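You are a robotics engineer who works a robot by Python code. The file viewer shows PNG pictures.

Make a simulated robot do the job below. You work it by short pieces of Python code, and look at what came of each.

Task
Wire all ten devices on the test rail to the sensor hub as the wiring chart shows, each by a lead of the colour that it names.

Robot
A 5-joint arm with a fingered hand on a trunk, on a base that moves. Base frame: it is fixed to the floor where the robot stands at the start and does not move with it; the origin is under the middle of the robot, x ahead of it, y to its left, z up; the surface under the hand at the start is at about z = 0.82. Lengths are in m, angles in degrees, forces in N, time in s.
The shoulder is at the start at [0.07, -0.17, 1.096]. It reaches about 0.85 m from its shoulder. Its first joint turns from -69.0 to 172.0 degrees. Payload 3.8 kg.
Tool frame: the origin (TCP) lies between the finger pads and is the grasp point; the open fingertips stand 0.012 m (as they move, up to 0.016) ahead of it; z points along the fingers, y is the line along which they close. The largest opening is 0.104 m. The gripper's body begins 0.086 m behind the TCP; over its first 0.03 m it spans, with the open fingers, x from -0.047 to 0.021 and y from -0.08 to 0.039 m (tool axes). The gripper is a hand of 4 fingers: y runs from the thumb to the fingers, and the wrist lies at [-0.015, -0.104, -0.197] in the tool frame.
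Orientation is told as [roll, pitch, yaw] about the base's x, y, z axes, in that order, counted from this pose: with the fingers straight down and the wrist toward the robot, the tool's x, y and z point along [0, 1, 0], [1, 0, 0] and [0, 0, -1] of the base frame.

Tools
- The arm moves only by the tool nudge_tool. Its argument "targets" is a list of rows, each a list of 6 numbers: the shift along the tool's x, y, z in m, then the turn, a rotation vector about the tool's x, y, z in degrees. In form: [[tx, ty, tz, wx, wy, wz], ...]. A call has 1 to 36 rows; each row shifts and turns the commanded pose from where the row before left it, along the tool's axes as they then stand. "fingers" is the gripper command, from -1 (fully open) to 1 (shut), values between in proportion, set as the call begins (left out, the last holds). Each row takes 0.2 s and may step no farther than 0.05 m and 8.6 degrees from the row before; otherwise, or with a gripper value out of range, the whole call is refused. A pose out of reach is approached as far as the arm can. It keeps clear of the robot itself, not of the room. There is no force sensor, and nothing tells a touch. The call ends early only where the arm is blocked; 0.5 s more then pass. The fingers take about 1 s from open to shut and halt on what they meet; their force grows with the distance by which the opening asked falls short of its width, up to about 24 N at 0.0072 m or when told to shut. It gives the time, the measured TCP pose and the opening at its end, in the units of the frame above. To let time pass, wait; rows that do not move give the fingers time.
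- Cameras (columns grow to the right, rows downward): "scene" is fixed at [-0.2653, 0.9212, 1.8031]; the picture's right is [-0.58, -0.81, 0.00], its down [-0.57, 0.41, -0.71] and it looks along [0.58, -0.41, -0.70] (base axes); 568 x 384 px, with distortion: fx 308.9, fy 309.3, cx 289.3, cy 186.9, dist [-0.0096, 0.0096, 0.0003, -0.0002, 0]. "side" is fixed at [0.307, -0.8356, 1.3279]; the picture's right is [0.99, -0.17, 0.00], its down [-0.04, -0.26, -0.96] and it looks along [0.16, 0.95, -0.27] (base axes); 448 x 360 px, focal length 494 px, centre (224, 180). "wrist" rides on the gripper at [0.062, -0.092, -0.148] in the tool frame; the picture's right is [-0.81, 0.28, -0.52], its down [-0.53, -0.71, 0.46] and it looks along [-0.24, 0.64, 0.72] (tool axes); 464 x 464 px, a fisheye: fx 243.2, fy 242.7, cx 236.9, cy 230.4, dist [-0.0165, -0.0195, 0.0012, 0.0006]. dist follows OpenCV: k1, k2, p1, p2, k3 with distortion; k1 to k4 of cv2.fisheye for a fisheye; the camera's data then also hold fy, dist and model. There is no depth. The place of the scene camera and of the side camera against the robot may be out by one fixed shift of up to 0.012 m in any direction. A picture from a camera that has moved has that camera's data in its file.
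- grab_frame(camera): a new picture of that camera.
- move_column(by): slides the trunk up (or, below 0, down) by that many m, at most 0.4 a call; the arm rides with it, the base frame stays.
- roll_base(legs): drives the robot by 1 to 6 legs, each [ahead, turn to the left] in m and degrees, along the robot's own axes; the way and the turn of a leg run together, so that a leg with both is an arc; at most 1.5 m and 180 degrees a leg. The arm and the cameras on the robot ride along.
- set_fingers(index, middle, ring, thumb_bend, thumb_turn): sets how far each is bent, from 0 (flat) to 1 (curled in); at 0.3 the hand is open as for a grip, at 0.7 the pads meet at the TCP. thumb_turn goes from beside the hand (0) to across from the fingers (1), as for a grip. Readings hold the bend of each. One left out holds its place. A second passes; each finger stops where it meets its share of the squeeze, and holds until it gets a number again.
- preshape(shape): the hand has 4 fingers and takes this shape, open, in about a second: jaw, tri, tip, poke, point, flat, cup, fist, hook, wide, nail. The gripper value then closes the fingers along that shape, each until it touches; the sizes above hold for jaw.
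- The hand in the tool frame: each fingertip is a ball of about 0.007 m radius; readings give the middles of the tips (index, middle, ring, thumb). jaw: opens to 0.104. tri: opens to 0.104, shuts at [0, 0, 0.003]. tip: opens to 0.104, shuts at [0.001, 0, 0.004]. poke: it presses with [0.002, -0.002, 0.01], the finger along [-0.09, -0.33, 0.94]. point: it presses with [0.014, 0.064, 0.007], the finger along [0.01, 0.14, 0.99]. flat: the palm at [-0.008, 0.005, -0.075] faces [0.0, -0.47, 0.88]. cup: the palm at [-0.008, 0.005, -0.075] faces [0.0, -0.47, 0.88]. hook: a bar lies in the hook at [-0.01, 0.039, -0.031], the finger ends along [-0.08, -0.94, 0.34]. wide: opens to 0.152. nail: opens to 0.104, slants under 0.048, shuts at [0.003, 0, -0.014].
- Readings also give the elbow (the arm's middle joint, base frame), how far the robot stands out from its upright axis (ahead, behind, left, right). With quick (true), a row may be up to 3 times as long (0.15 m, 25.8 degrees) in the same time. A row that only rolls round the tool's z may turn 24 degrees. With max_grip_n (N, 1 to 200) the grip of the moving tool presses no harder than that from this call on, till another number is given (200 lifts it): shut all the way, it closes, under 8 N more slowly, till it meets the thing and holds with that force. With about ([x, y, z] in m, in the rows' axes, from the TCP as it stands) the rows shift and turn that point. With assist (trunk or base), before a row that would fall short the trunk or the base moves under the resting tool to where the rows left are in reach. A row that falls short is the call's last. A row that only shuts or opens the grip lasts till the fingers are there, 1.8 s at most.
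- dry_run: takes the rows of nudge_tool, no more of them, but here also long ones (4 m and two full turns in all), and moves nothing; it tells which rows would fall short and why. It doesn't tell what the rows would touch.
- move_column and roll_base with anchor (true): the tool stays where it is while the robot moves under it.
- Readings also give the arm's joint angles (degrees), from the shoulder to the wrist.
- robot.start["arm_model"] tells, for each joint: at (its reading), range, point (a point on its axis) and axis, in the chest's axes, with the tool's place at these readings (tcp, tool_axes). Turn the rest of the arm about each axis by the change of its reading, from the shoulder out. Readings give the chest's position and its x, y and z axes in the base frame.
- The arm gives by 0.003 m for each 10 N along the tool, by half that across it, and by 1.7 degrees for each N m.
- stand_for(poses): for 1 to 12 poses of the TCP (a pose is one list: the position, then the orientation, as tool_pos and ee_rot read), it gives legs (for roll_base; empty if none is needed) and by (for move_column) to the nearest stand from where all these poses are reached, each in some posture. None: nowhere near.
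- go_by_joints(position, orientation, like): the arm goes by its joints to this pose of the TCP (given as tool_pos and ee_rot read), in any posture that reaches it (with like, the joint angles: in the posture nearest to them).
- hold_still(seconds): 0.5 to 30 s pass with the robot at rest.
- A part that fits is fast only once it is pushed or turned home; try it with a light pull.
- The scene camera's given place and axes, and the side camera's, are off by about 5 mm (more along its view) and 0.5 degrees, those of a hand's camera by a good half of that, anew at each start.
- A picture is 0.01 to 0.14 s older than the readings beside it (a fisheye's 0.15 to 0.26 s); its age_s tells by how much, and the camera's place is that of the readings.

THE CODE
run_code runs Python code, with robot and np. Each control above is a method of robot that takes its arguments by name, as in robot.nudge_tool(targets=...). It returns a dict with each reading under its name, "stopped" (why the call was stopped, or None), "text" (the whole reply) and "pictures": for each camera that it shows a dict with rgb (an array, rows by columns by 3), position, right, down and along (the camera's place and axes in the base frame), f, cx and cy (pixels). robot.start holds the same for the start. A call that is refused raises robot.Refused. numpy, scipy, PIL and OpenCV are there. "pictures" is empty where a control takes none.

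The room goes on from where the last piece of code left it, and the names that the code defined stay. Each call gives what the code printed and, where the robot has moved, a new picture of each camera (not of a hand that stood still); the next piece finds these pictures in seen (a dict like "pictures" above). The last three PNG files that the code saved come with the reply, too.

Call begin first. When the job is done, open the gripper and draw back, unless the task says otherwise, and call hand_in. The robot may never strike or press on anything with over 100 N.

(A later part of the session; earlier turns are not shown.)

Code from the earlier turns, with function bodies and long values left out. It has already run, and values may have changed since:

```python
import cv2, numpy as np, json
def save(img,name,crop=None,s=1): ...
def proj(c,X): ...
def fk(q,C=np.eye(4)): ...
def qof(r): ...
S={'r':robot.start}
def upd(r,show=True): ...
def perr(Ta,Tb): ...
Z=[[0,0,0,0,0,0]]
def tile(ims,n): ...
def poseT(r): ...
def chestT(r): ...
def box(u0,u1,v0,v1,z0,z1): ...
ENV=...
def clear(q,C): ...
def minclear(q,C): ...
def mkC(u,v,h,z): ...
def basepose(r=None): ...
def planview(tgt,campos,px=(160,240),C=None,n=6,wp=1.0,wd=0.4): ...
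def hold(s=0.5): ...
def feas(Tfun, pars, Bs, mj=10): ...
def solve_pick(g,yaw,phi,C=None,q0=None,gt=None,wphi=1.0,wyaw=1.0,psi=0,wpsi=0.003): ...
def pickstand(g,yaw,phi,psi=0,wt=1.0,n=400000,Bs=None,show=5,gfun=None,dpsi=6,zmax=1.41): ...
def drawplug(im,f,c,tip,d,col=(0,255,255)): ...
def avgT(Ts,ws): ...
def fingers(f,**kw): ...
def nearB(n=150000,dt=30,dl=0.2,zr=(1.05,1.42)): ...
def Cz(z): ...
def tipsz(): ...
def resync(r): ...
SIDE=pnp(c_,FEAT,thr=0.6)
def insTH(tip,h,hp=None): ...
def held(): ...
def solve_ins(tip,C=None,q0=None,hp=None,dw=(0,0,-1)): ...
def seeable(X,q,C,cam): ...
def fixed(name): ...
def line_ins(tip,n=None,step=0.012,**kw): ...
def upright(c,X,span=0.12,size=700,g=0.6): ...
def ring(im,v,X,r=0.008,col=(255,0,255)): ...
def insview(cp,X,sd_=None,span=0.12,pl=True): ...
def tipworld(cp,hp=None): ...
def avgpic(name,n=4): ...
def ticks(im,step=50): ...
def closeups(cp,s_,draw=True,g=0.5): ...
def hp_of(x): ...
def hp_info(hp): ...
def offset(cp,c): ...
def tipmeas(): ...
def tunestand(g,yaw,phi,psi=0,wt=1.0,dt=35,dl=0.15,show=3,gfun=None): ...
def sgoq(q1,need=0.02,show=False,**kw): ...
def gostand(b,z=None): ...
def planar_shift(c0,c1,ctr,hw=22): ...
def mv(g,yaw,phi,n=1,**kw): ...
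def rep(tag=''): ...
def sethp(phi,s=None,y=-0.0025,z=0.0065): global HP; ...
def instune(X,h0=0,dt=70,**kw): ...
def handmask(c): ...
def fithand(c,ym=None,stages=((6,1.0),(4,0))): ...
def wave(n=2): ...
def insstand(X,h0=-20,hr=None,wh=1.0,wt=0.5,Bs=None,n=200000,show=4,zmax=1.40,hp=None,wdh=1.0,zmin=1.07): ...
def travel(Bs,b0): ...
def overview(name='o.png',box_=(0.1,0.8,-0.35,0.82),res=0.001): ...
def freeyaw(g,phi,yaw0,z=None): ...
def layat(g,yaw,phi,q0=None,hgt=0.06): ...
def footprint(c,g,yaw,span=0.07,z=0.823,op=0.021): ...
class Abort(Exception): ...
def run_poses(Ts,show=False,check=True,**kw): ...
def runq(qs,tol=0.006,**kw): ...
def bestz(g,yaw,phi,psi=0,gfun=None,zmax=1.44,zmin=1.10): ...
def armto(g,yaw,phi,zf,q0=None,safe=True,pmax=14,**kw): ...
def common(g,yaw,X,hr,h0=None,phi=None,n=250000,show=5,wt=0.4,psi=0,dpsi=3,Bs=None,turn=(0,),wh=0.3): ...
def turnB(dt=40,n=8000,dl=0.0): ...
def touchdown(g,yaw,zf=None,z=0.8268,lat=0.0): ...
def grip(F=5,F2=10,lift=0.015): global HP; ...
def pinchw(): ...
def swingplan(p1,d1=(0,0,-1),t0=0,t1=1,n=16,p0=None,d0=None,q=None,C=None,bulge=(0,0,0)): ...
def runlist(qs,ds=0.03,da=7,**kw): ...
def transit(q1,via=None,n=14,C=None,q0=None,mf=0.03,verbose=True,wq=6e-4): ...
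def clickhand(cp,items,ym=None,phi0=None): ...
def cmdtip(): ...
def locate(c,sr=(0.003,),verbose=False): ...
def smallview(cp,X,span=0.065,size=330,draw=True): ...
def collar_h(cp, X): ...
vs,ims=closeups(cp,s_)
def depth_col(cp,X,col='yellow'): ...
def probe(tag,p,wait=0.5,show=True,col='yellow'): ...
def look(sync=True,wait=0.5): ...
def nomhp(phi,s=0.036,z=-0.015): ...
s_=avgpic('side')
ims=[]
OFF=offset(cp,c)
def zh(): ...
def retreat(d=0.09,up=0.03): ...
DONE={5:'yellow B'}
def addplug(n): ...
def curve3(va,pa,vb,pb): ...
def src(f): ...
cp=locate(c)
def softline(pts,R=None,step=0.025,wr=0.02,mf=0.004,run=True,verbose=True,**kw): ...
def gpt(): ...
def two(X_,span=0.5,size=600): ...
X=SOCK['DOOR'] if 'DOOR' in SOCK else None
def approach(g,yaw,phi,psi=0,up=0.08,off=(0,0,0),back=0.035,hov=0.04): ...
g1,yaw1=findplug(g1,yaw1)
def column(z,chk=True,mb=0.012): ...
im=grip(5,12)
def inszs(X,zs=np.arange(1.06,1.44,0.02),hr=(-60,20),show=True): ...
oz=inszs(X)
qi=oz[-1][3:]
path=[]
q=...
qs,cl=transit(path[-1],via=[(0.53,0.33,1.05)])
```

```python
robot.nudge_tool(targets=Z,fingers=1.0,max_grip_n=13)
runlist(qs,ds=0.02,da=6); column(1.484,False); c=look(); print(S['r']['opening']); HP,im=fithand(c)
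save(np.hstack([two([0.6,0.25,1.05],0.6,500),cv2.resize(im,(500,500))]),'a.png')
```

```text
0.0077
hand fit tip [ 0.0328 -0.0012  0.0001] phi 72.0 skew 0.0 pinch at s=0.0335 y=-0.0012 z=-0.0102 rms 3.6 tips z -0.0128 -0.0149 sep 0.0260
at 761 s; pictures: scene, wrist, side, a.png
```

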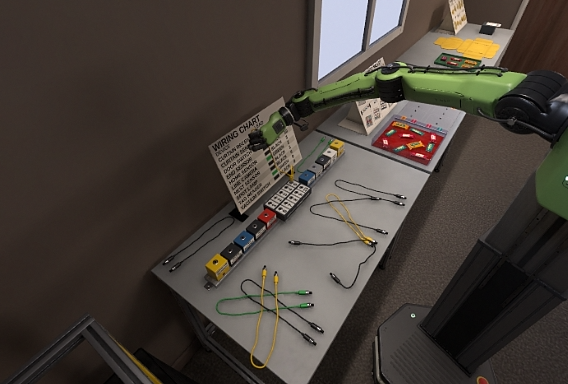

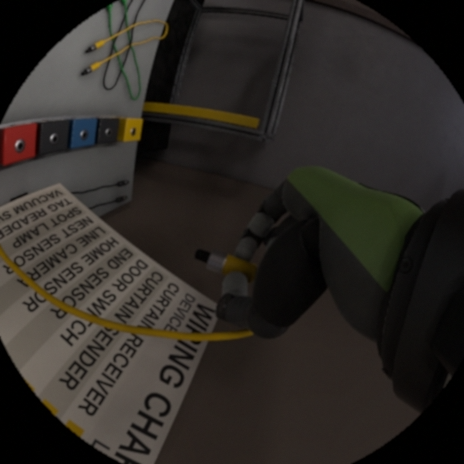

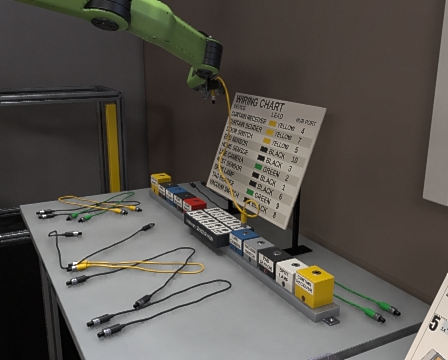

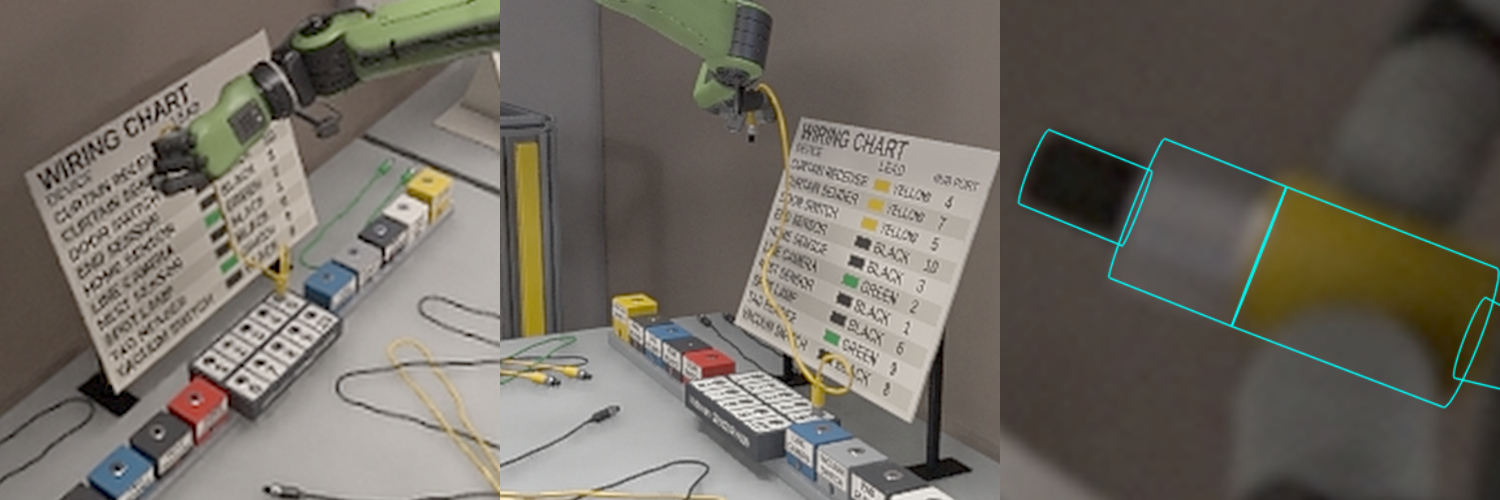

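```python
line_ins(X+[0.065,-0.0,0.27],step=0.02); column(1.40,False)
line_ins(X+[0.045,0.0,0.12],step=0.015); line_ins(X+[0.012,0,0.055],step=0.015); line_ins(X+[0,0,0.02])
def measure(col=None):
    global c,cp,s_,vs,HP
    c=look(); cp=locate(c,verbose=True); HP,im=fithand(cp); s_=avgpic('side'); vs,ims_=closeups(cp,s_)
    print('open',S['r']['opening'],'q',S['q'].round(0),'tip err',((tipworld(cp)[0]-X)*1000).round(1),'d',tipworld(cp)[1].round(3))
    save(tile(ims_,2),'a.png')
measure()
```

```text
pnp n 18 inl 13 med 0.23 corr [ 0.44  0.26 -1.33 -0.06 -0.11  0.07]
hand fit tip [ 0.0318 -0.0019  0.0033] phi 66.1 skew 0.0 pinch at s=0.0337 y=-0.0019 z=-0.0103 rms 7.1 tips z -0.0132 -0.0150 sep 0.0236
open 0.0076 q [  1.  49.  33.  33. -28.] tip err [ 3.3  0.8 18.8] d [ 0.098  0.024 -0.995]
at 770 s; pictures: scene, wrist, side, a.png
```

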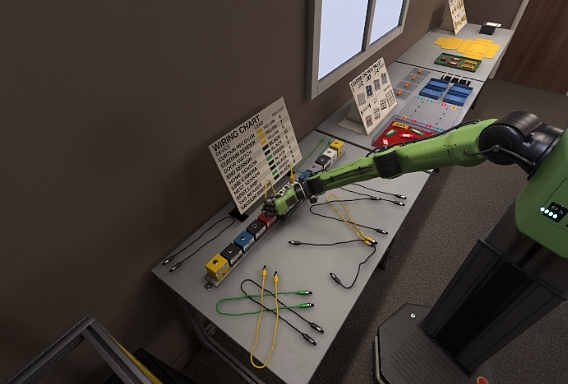

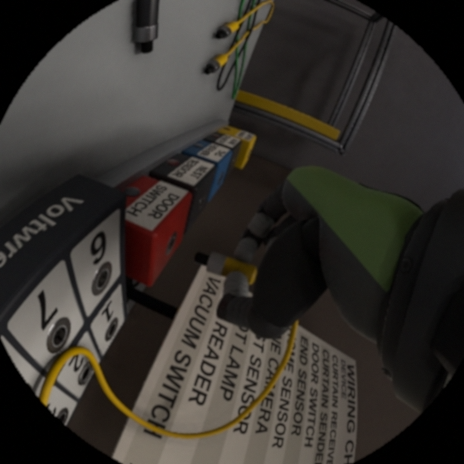

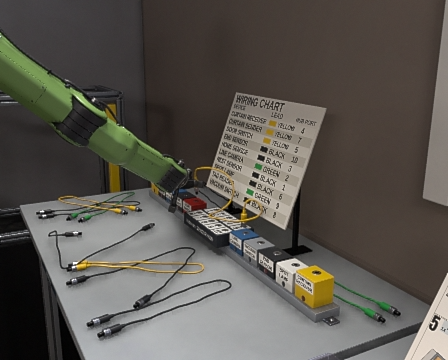

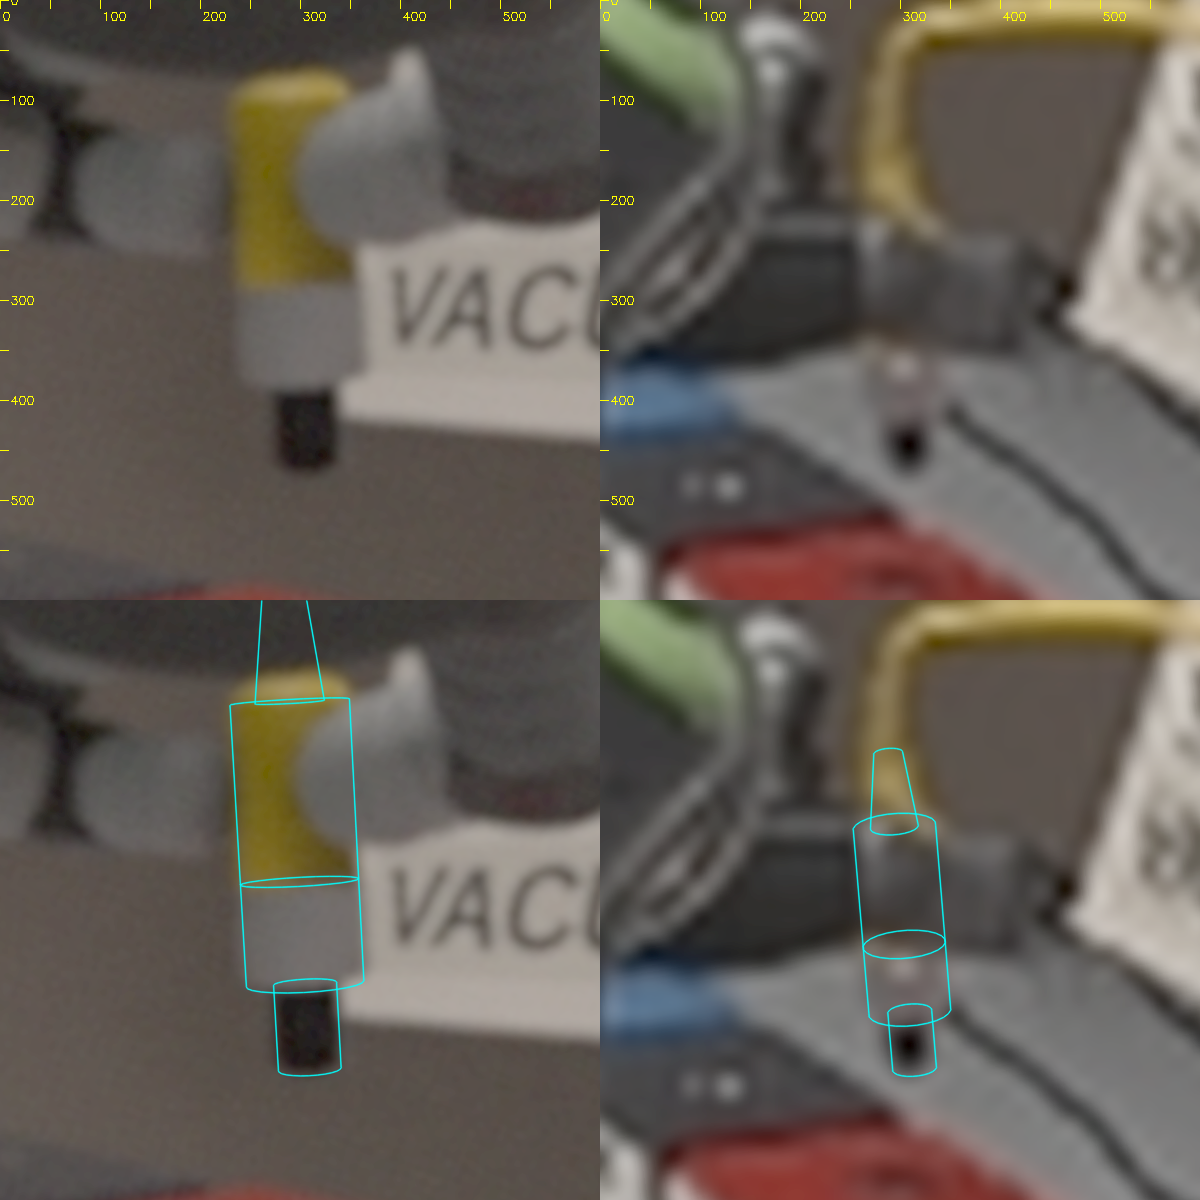

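```python
def align(h=0.004,n=2,fit=True):
    global c,cp,OFF,HP,ims
    for k in range(n):
        OFF=offset(cp,c); line_ins(X+[0,0,h]-OFF); c=look(False); cp=locate(c)
        if fit: HP,_=fithand(cp)
        t,d=tipworld(cp); e=(t-X)*1000; print('tip err',e.round(1),'d',d.round(3),'OFF',(OFF*1000).round(1))
        if np.linalg.norm(e[:2])<0.5 and np.linalg.norm(d[:2])<0.03: break
    OFF=offset(cp,c); s_=avgpic('side'); v=upright(s_,X+[0,0,0.018],0.08,384,0.65); im=v['rgb']; drawplug(im,lambda x:x,v,t,d); ring(im,v,X)
    ims=[smallview(cp,X,size=384,draw=False),smallview(cp,X,size=384),im]
    return e
align(0.005,3); save(tile(ims,3),'a.png')
```

```text
hand fit tip [ 0.0316 -0.0019  0.003 ] phi 70.0 skew 0.0 pinch at s=0.0325 y=-0.0019 z=-0.0081 rms 4.9 tips z -0.0132 -0.0150 sep 0.0236
tip err [-0.5 -0.1  5.1] d [-0.06  -0.013 -0.998] OFF [ 0.6  0.4 -1.4]
hand fit tip [ 0.0321 -0.0019  0.0031] phi 68.9 skew 0.0 pinch at s=0.0333 y=-0.0019 z=-0.0088 rms 7.0 tips z -0.0132 -0.0150 sep 0.0236
tip err [0.5 0.3 4.6] d [ 0.026  0.009 -1.   ] OFF [ 0.1  0.3 -1.6]
hand fit tip [ 0.0318 -0.0019  0.0033] phi 68.5 skew 0.0 pinch at s=0.0331 y=-0.0019 z=-0.0089 rms 5.9 tips z -0.0132 -0.0150 sep 0.0236
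tip err [ 0.6 -0.2  5. ] d [ 0.011  0.001 -1.   ] OFF [ 0.7  0.7 -1.4]
at 774 s; pictures: scene, wrist, side, a.png
```

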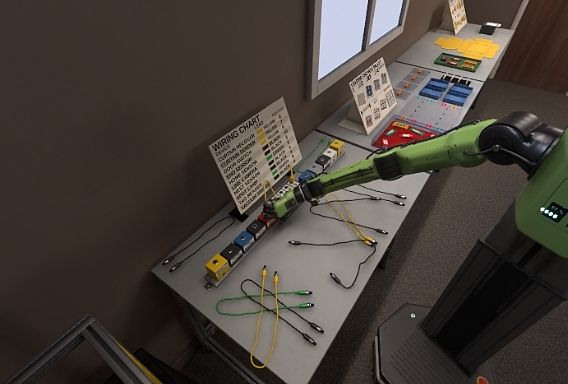

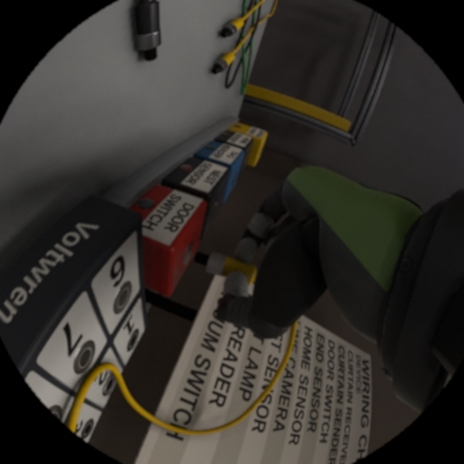

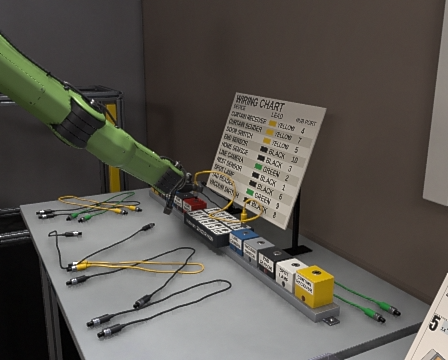

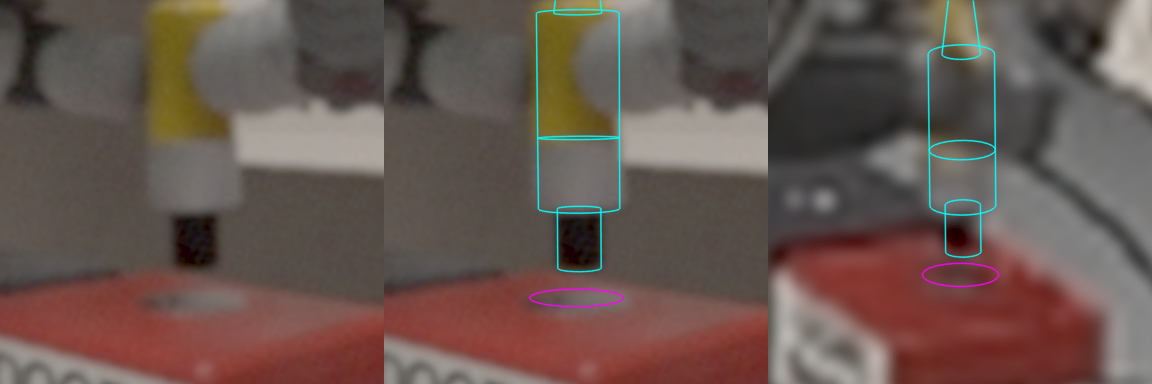

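```python
ims=[]; robot.nudge_tool(targets=Z,fingers=1.0,max_grip_n=15)
for z_ in (0.5,-3,-7): probe('in',(0,0,z_))
save(tile(ims,3),'a.png')
```

```text
in (0, 0, 0.5) hand [ 0.4 -0.4  0.4] depth -0.1 open 0.0066 [0.0042, 0.0098, -0.0127] [0.0028, -0.0137, -0.015]
in (0, 0, -3) hand [-0.5 -0.1 -2.9] depth 3.2 open 0.0065 [0.0021, 0.0096, -0.0131] [0.0028, -0.0137, -0.015]
in (0, 0, -7) hand [-0.5  1.4 -5.5] depth 5.3 open 0.0066 [0.0028, 0.0107, -0.0131] [0.0016, -0.0142, -0.0148]
at 778 s; pictures: scene, wrist, side, a.png
```

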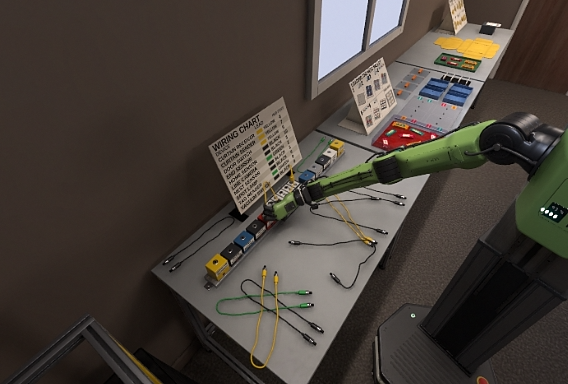

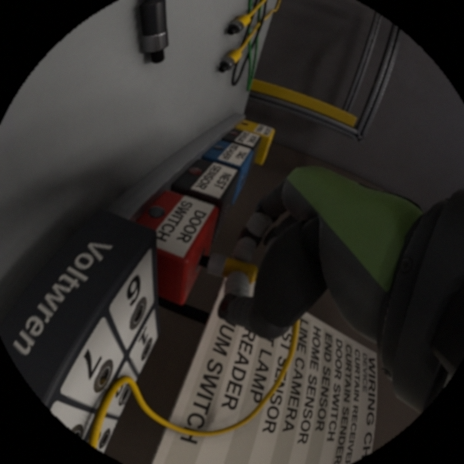

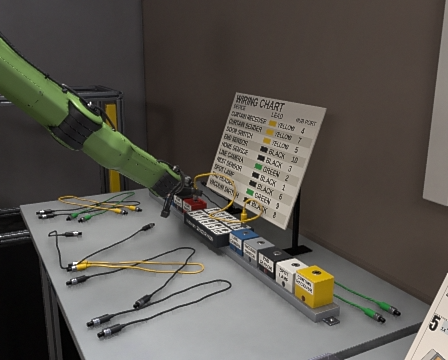

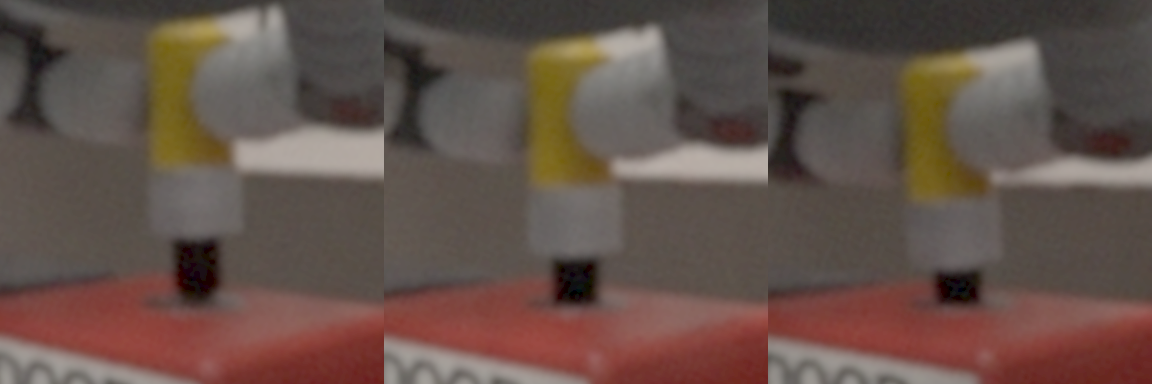

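```python
ims=[]
def push(zs=(-11,-14,-16.5,-19),lat=(0,0),col='yellow',goal=8.8):
    global ims
    lat=np.array(lat,float)
    for z_ in zs:
        e,dp,cp_=probe('push',(round(lat[0],1),round(lat[1],1),z_),col=col)
        if dp>goal: break
        lat=lat-0.6*e[:2]
    return e,dp,cp_
e,dp,cp=push(lat=(0.3,-1.2)); save(tile(ims,len(ims)),'a.png')
```

```text
push (np.float64(0.3), np.float64(-1.2), -11) hand [ 0.1 -0.  -8.3] depth 7.1 open 0.0066 [0.0028, 0.0107, -0.0131] [0.0016, -0.0142, -0.0148]
push (np.float64(0.3), np.float64(-1.2), -14) hand [-0.1  0.2 -9.8] depth 7.7 open 0.0066 [0.0028, 0.0107, -0.0131] [0.0025, -0.0123, -0.015]
push (np.float64(0.3), np.float64(-1.3), -16.5) hand [  0.4   0.6 -11.2] depth 8.3 open 0.0068 [0.0028, 0.0107, -0.0131] [0.0012, -0.0133, -0.0147]
push (np.float64(0.1), np.float64(-1.7), -19) hand [  0.7   0.6 -14. ] depth 10.3 open 0.0064 [0.0028, 0.0107, -0.0131] [0.0021, -0.0129, -0.0148]
at 782 s; pictures: scene, wrist, side, a.png
```

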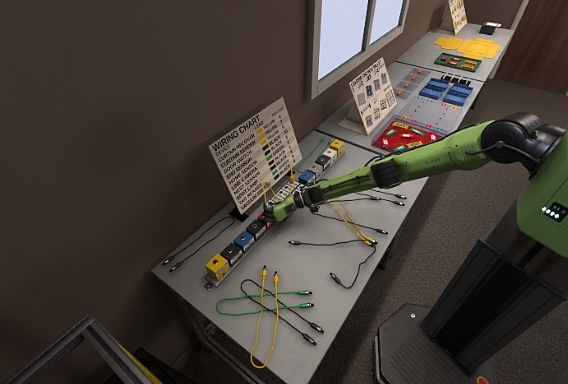

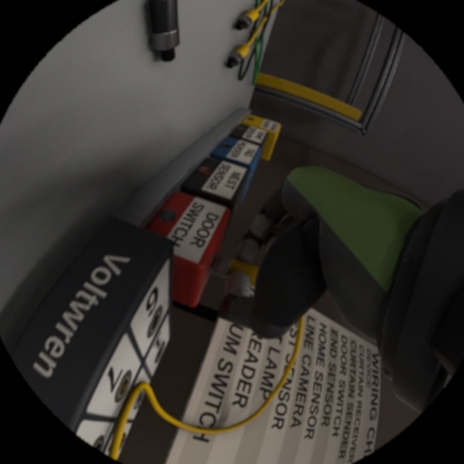

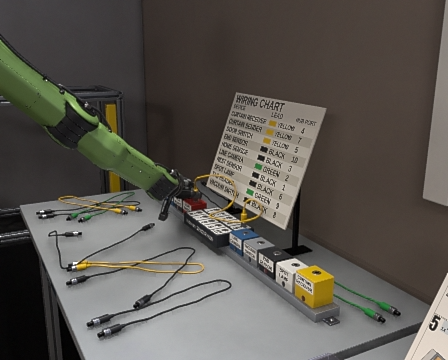

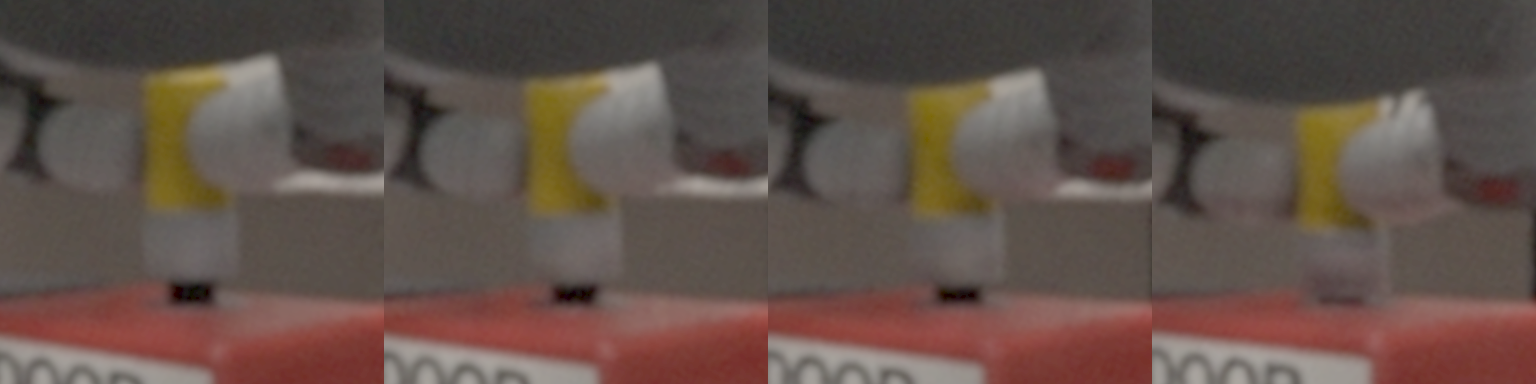

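```python
ims=[]
def finish(n,e,col='yellow',pull=2.2,op=0.55):
    global ims
    z0=e[2]; e1,dp,_=probe('pull',(0,0,round(z0+1.2+pull,1)),col=col); line_ins(X+np.array([0,0,z0+0.6])/1000-OFF,tol=0.02)
    fingers(op); c=look(); cp_=locate(c); print('depth open %.1f'%depth_col(cp_,X,col)); ims.append(smallview(cp_,X,size=384,draw=False))
    return cp_
finish('DOOR',e); retreat(0.07,0.02); c=look(); cp=locate(c); ims.append(smallview(cp,X,size=384,draw=False)); print(depth_col(cp,X))
save(tile(ims,3),'a.png'); save(two([0.62,0.25,0.93],0.4),'b.png')
```

```text
pull (0, 0, np.float64(-10.6)) hand [  0.9   0.5 -12. ] depth 10.6 open 0.0061 [0.0028, 0.0107, -0.0131] [0.0035, -0.0134, -0.0159]
open 0.0238 tips [[0.0033, 0.0192, -0.0133], [-0.0093, -0.0036, -0.0489]] [0.0032, -0.02, -0.0149]
depth open 10.5
10.815733349402993
at 789 s; pictures: scene, wrist, side, a.png, b.png
```

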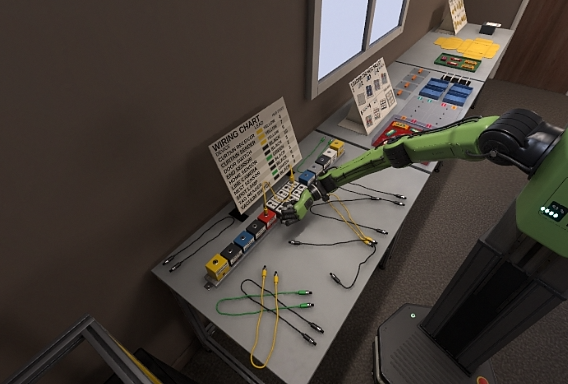

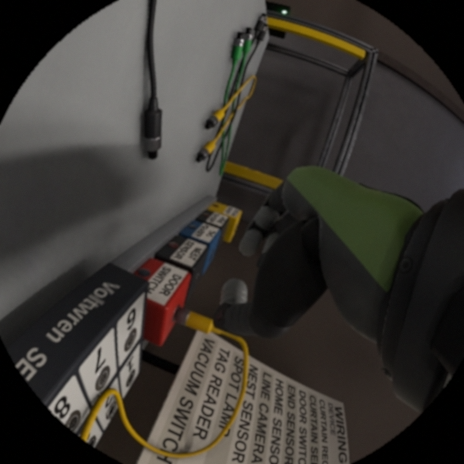

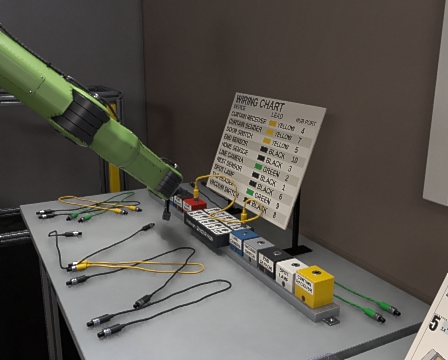

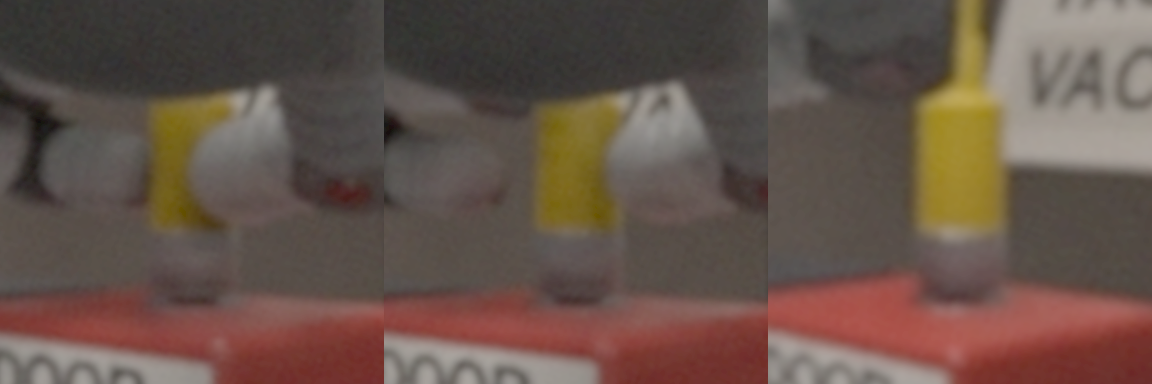

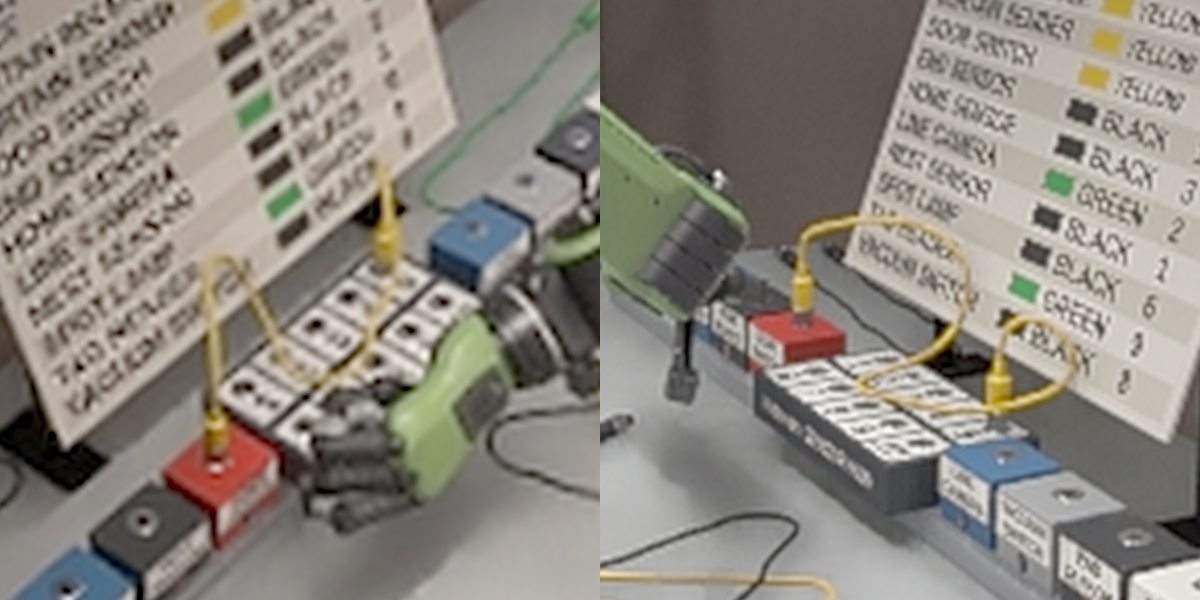

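```python
DONE['DOOR']='yellow B'; addplug('DOOR')
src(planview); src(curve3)
line_ins(cmdtip()+[-0.05,0,0.06])
q=planview(np.array([0.62,0.22,0.88]),np.array([0.47,0.22,1.06])); print(q)
```

```text
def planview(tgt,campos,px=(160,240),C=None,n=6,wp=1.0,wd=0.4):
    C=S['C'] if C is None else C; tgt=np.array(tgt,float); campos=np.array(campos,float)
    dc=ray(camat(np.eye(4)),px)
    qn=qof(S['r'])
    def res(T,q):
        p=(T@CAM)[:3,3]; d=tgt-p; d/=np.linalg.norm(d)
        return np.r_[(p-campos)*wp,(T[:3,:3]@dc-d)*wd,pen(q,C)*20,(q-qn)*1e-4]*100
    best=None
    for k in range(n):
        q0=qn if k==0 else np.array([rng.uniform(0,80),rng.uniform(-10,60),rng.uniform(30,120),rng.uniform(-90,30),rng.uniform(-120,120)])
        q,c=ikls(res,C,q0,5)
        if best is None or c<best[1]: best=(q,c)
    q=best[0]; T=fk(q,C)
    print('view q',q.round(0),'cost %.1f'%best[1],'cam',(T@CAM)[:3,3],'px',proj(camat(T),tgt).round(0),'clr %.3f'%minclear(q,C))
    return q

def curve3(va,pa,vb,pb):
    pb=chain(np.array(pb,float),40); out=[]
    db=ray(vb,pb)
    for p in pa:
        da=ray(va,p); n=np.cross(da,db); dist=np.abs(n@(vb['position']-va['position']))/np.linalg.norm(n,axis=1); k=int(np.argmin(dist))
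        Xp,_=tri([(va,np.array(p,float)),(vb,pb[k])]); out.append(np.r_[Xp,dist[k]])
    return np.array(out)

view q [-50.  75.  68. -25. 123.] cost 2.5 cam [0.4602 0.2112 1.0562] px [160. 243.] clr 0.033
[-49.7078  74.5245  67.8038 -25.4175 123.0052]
at 791 s; pictures: scene, wrist, side
```

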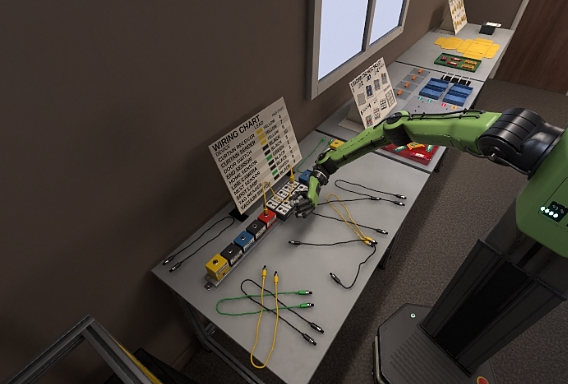

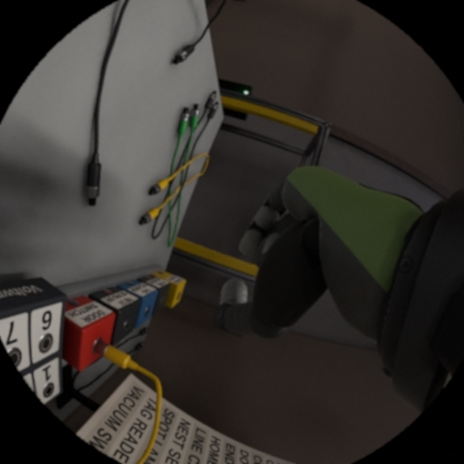

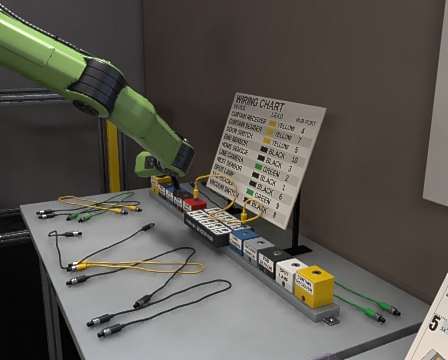

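```python
import contextlib
ZONE=box(0.575,0.70,0.10,0.38,0.87,0.985)
@contextlib.contextmanager
def zone():
    ENV['cords']=ZONE
    try: yield
    finally: ENV.pop('cords',None)
def view(tgt,campos,px=(160,240)):
    with zone():
        q=planview(np.array(tgt),np.array(campos),px); sgoq(q,0.025)
    c=look(); return locate(c,(0.006,0.003),verbose=True)
cp=view([0.62,0.22,0.88],[0.47,0.22,1.12])
va=upright(cp,np.array([0.62,0.23,0.90]),0.34,700); vb=upright(avgpic('side'),np.array([0.62,0.23,0.90]),0.24,700)
save(np.hstack([ticks(va['rgb'].copy()),ticks(vb['rgb'].copy())]),'a.png')
```

```text
view q [ -61.   77.   85.  -37. -155.] cost 13.0 cam [0.4448 0.1932 1.0948] px [171. 240.] clr 0.030
pnp n 28 inl 28 med 0.05 corr [-0.76  0.21 -1.81 -0.14 -0.13 -0.03]
at 797 s; pictures: scene, wrist, side, a.png
```

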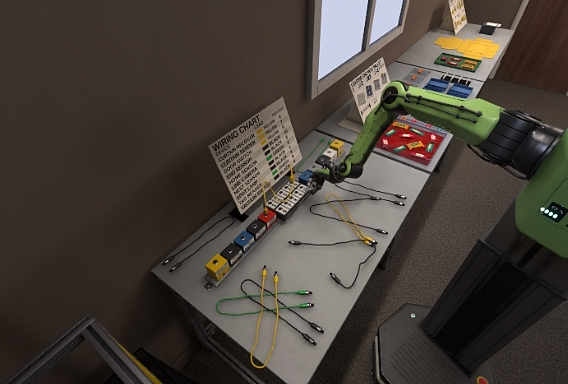

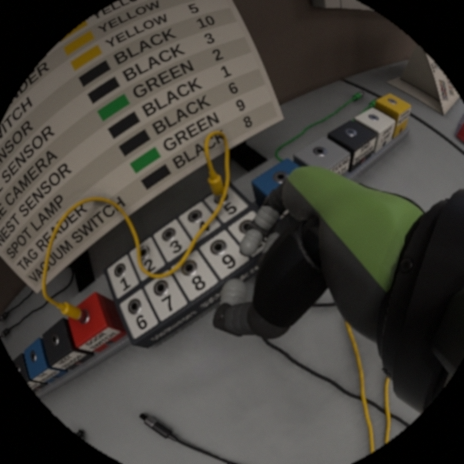

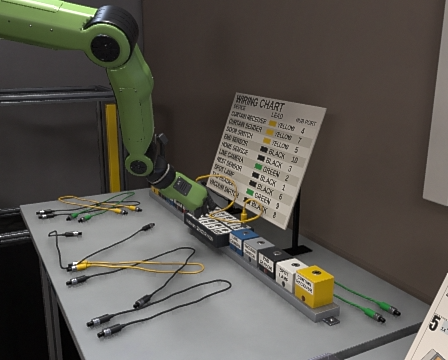

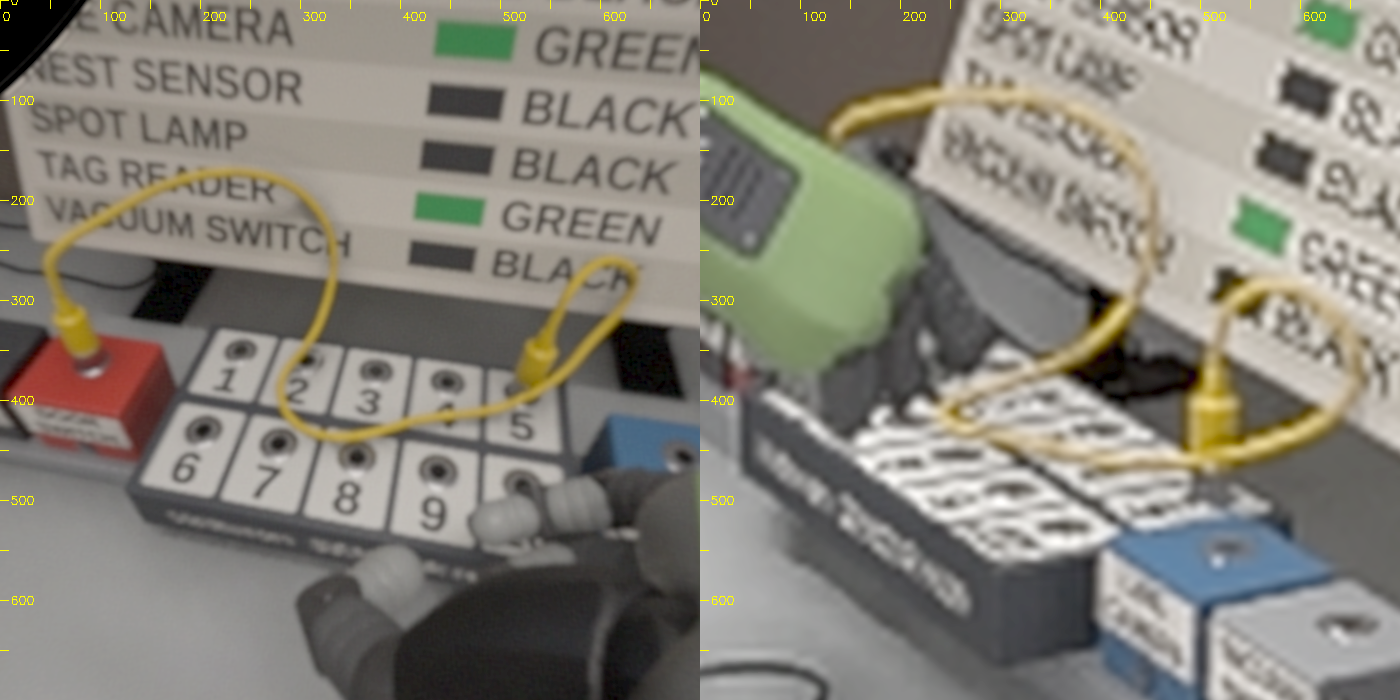

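```python
P=curve3(va,[(279,392),(288,372),(305,353),(321,325),(332,290),(333,250)],vb,[(243,412),(268,393),(330,372),(390,340),(430,305),(452,255),(450,200),(430,155)]); print(P.round(4))
P2=curve3(va,[(300,427),(340,437),(400,426),(460,416),(510,403),(560,375),(610,320),(635,280)],vb,[(245,418),(275,432),(340,450),(420,462),(510,462),(590,440),(645,410),(660,370),(640,325),(590,287)]); print(P2.round(4))
```

```text
[[0.6061 0.264  0.8764 0.0003]
 [0.6176 0.2624 0.879  0.0001]
 [0.628  0.2556 0.8841 0.0002]
 [0.6419 0.2501 0.892  0.0003]
 [0.6584 0.2475 0.9031 0.    ]
 [0.6703 0.2493 0.9202 0.0001]]
[[0.5885 0.2483 0.8747 0.0004]
 [0.5827 0.2272 0.8803 0.    ]
 [0.5957 0.2008 0.8784 0.0001]
 [0.6048 0.1734 0.8817 0.0001]
 [0.6144 0.1508 0.8857 0.0002]
 [0.6311 0.1284 0.8919 0.0003]
 [0.6577 0.1074 0.908  0.    ]
 [0.6611 0.1036 0.931  0.0001]]
at 797 s; pictures: none, as the robot has not moved
```

```python
gc=np.array([0.613,0.263,0.8805])
o=pickstand(gc,10,58,show=4,dpsi=4,Bs=nearB(dt=35,dl=0.15,zr=(1.15,1.38)))
o2=pickstand(gc,10,58,show=4,dpsi=4,Bs=turnB(50,20000))
```

```text
[[ -0.2    0.18  69.97   1.29   0.    17.38  50.31  51.33 -81.15 139.5  -21.05   0.09   0.03]
 [ -0.2    0.18  69.11   1.29  -0.05  16.37  49.97  53.58 -82.14 139.75 -20.99   0.09   0.03]
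 [ -0.2    0.18  69.13   1.28  -0.1   17.35  50.43  54.13 -83.36 138.86 -20.93   0.09   0.03]
 [ -0.2    0.18  68.68   1.27   0.02  17.86  50.55  55.66 -84.84 138.2  -20.91   0.09   0.03]]
[[ -0.2    0.18  69.39   1.28   0.07  17.16  50.18  52.85 -82.07 139.36 -21.03   0.09   0.03]
 [ -0.2    0.18  68.91   1.27  -0.11  17.42  50.48  54.75 -83.87 138.63 -20.89   0.09   0.03]
 [ -0.2    0.18  68.35   1.26  -0.03  17.88  50.62  56.34 -85.31 137.91 -20.88   0.09   0.03]
 [ -0.2    0.18  68.02   1.26  -0.03  18.19  50.76  57.39 -86.31 137.41 -20.82   0.09   0.03]]
at 797 s; pictures: none, as the robot has not moved
```

```python
fingers(0.62)
zf,q0=bestz(gc,10,58,0)
column(1.44)
with zone():
    q,T,e,cs=solve_pick(gc,10,58,C=Cz(zf),q0=q0); print(q.round(0),e); sgoq(q,0.025)
column(zf+0.03,False)
c=look(); cp=locate(c,verbose=True)
def mark(c_,P_,span,size=500):
    v=upright(c_,np.array(P_),span,size); im=v['rgb']; 
    for p,col in [(P_,(255,0,255)),(gpt(),(0,255,255))]: cv2.circle(im,tuple(int(t) for t in proj(v,np.array(p))),5,col,1)
    return im
save(np.hstack([mark(cp,gc,0.12),mark(fixed('side'),gc,0.2)]),'a.png')
```

```text
open 0.019 tips [[0.0029, 0.0176, -0.0139], [-0.0088, -0.0038, -0.0474]] [0.0022, -0.0165, -0.0142]
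z 1.320 psi 0.0 [ 16.  50.  44. -75. 142.]
[ 16.  50.  44. -75. 142.] [-0.1465 -0.0007 -0.0011]
pnp n 15 inl 13 med 0.14 corr [ 0.96  0.09 -1.54 -0.02  0.12 -0.13]
at 812 s; pictures: scene, wrist, side, a.png
```

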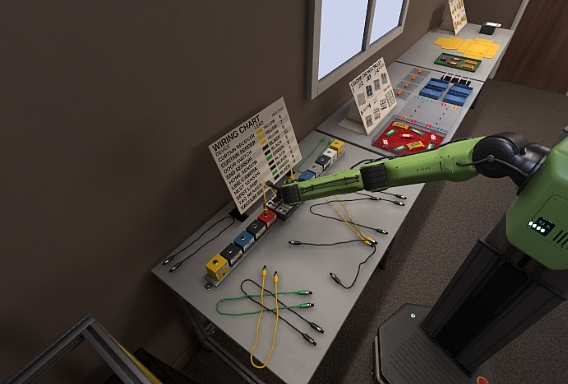

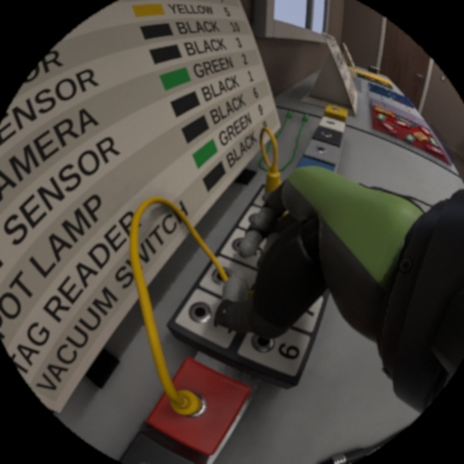

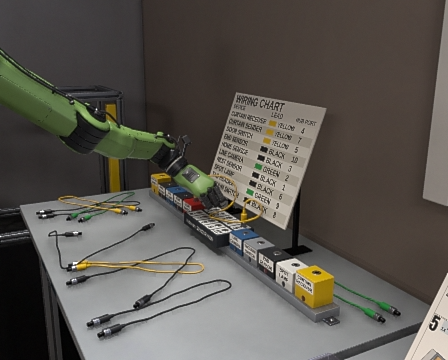

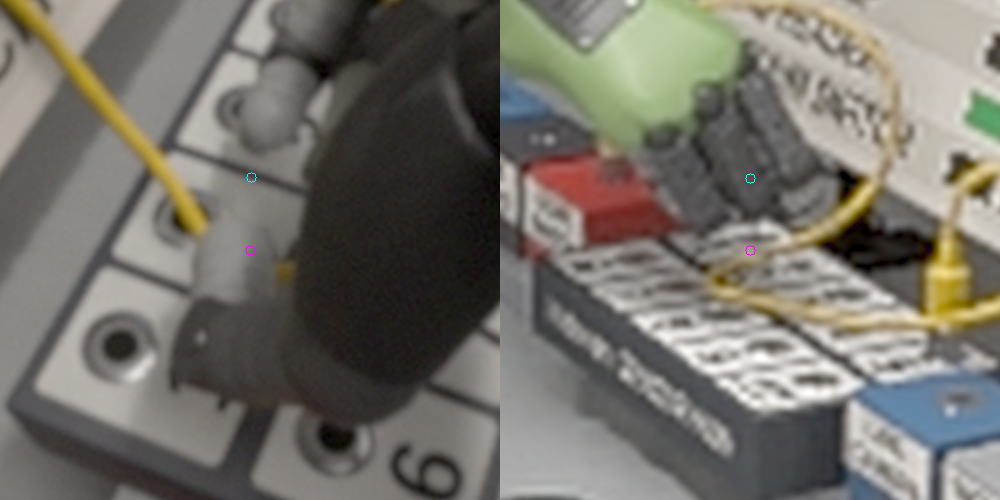

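```python
column(zf+0.016,False)
e=mv(gc+[0,0,0.0005],10,58,4); hold(); print(tipsz(),perr(S['Tc'],poseT(S['r']))[:3].round(1))
c=look(); a=mark(locate(c),gc,0.1,400)
fingers(1.0,max_grip_n=6); hold(0.5); c=look(); b_=mark(locate(c),gc,0.1,400)
column(S['C'][2,3]+0.03,False); c=look(); d_=mark(locate(c),gpt(),0.1,400)
save(np.hstack([a,b_,d_,mark(fixed('side'),gpt(),0.3,400)]),'a.png')
```

```text
[0.8824 0.9051 0.9028 0.8838] [0.3 1.3 2.6]
open 0.0 tips [[0.0042, 0.0042, -0.0131], [-0.0088, -0.0038, -0.0474]] [0.0033, -0.01, -0.014]
at 819 s; pictures: scene, wrist, side, a.png
```

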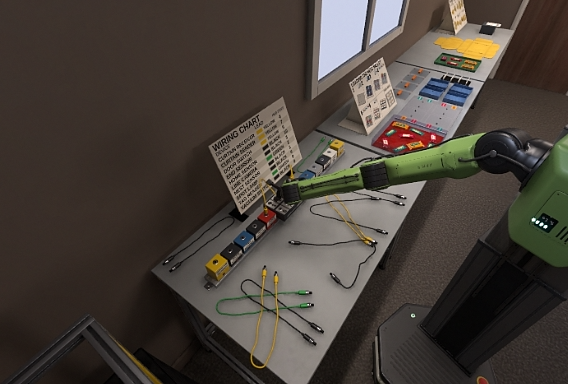

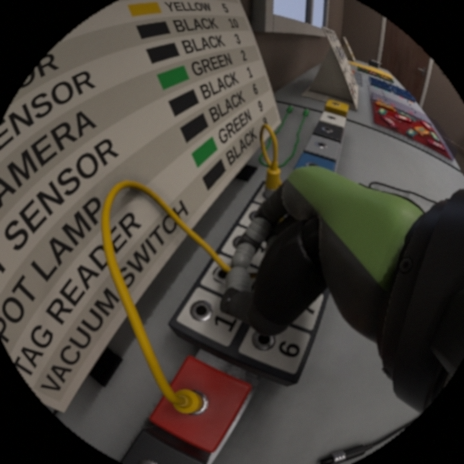

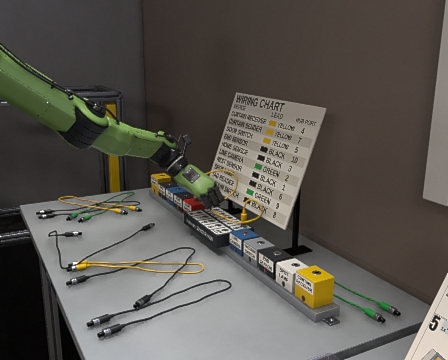

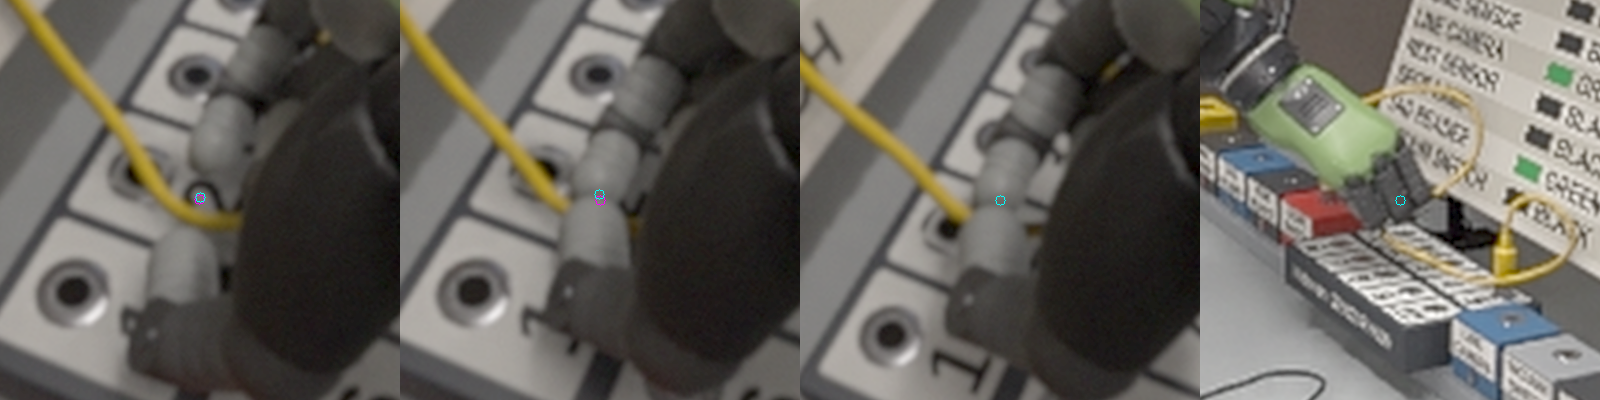

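```python
column(S['C'][2,3]+0.05,False); softline([(0.64,0.235,1.02),(0.68,0.21,1.08)],step=0.012); hold()
c=look(); save(two([0.65,0.23,0.98],0.4),'a.png')
```

```text
softline end [ 30.  59.  31. -74. 128.] [0.68 0.21 1.08] x [0.85 0.12 0.51] z [ 0.51  0.03 -0.86] clear 0.084 self 0.218 f 0.036
at 824 s; pictures: scene, wrist, side, a.png
```

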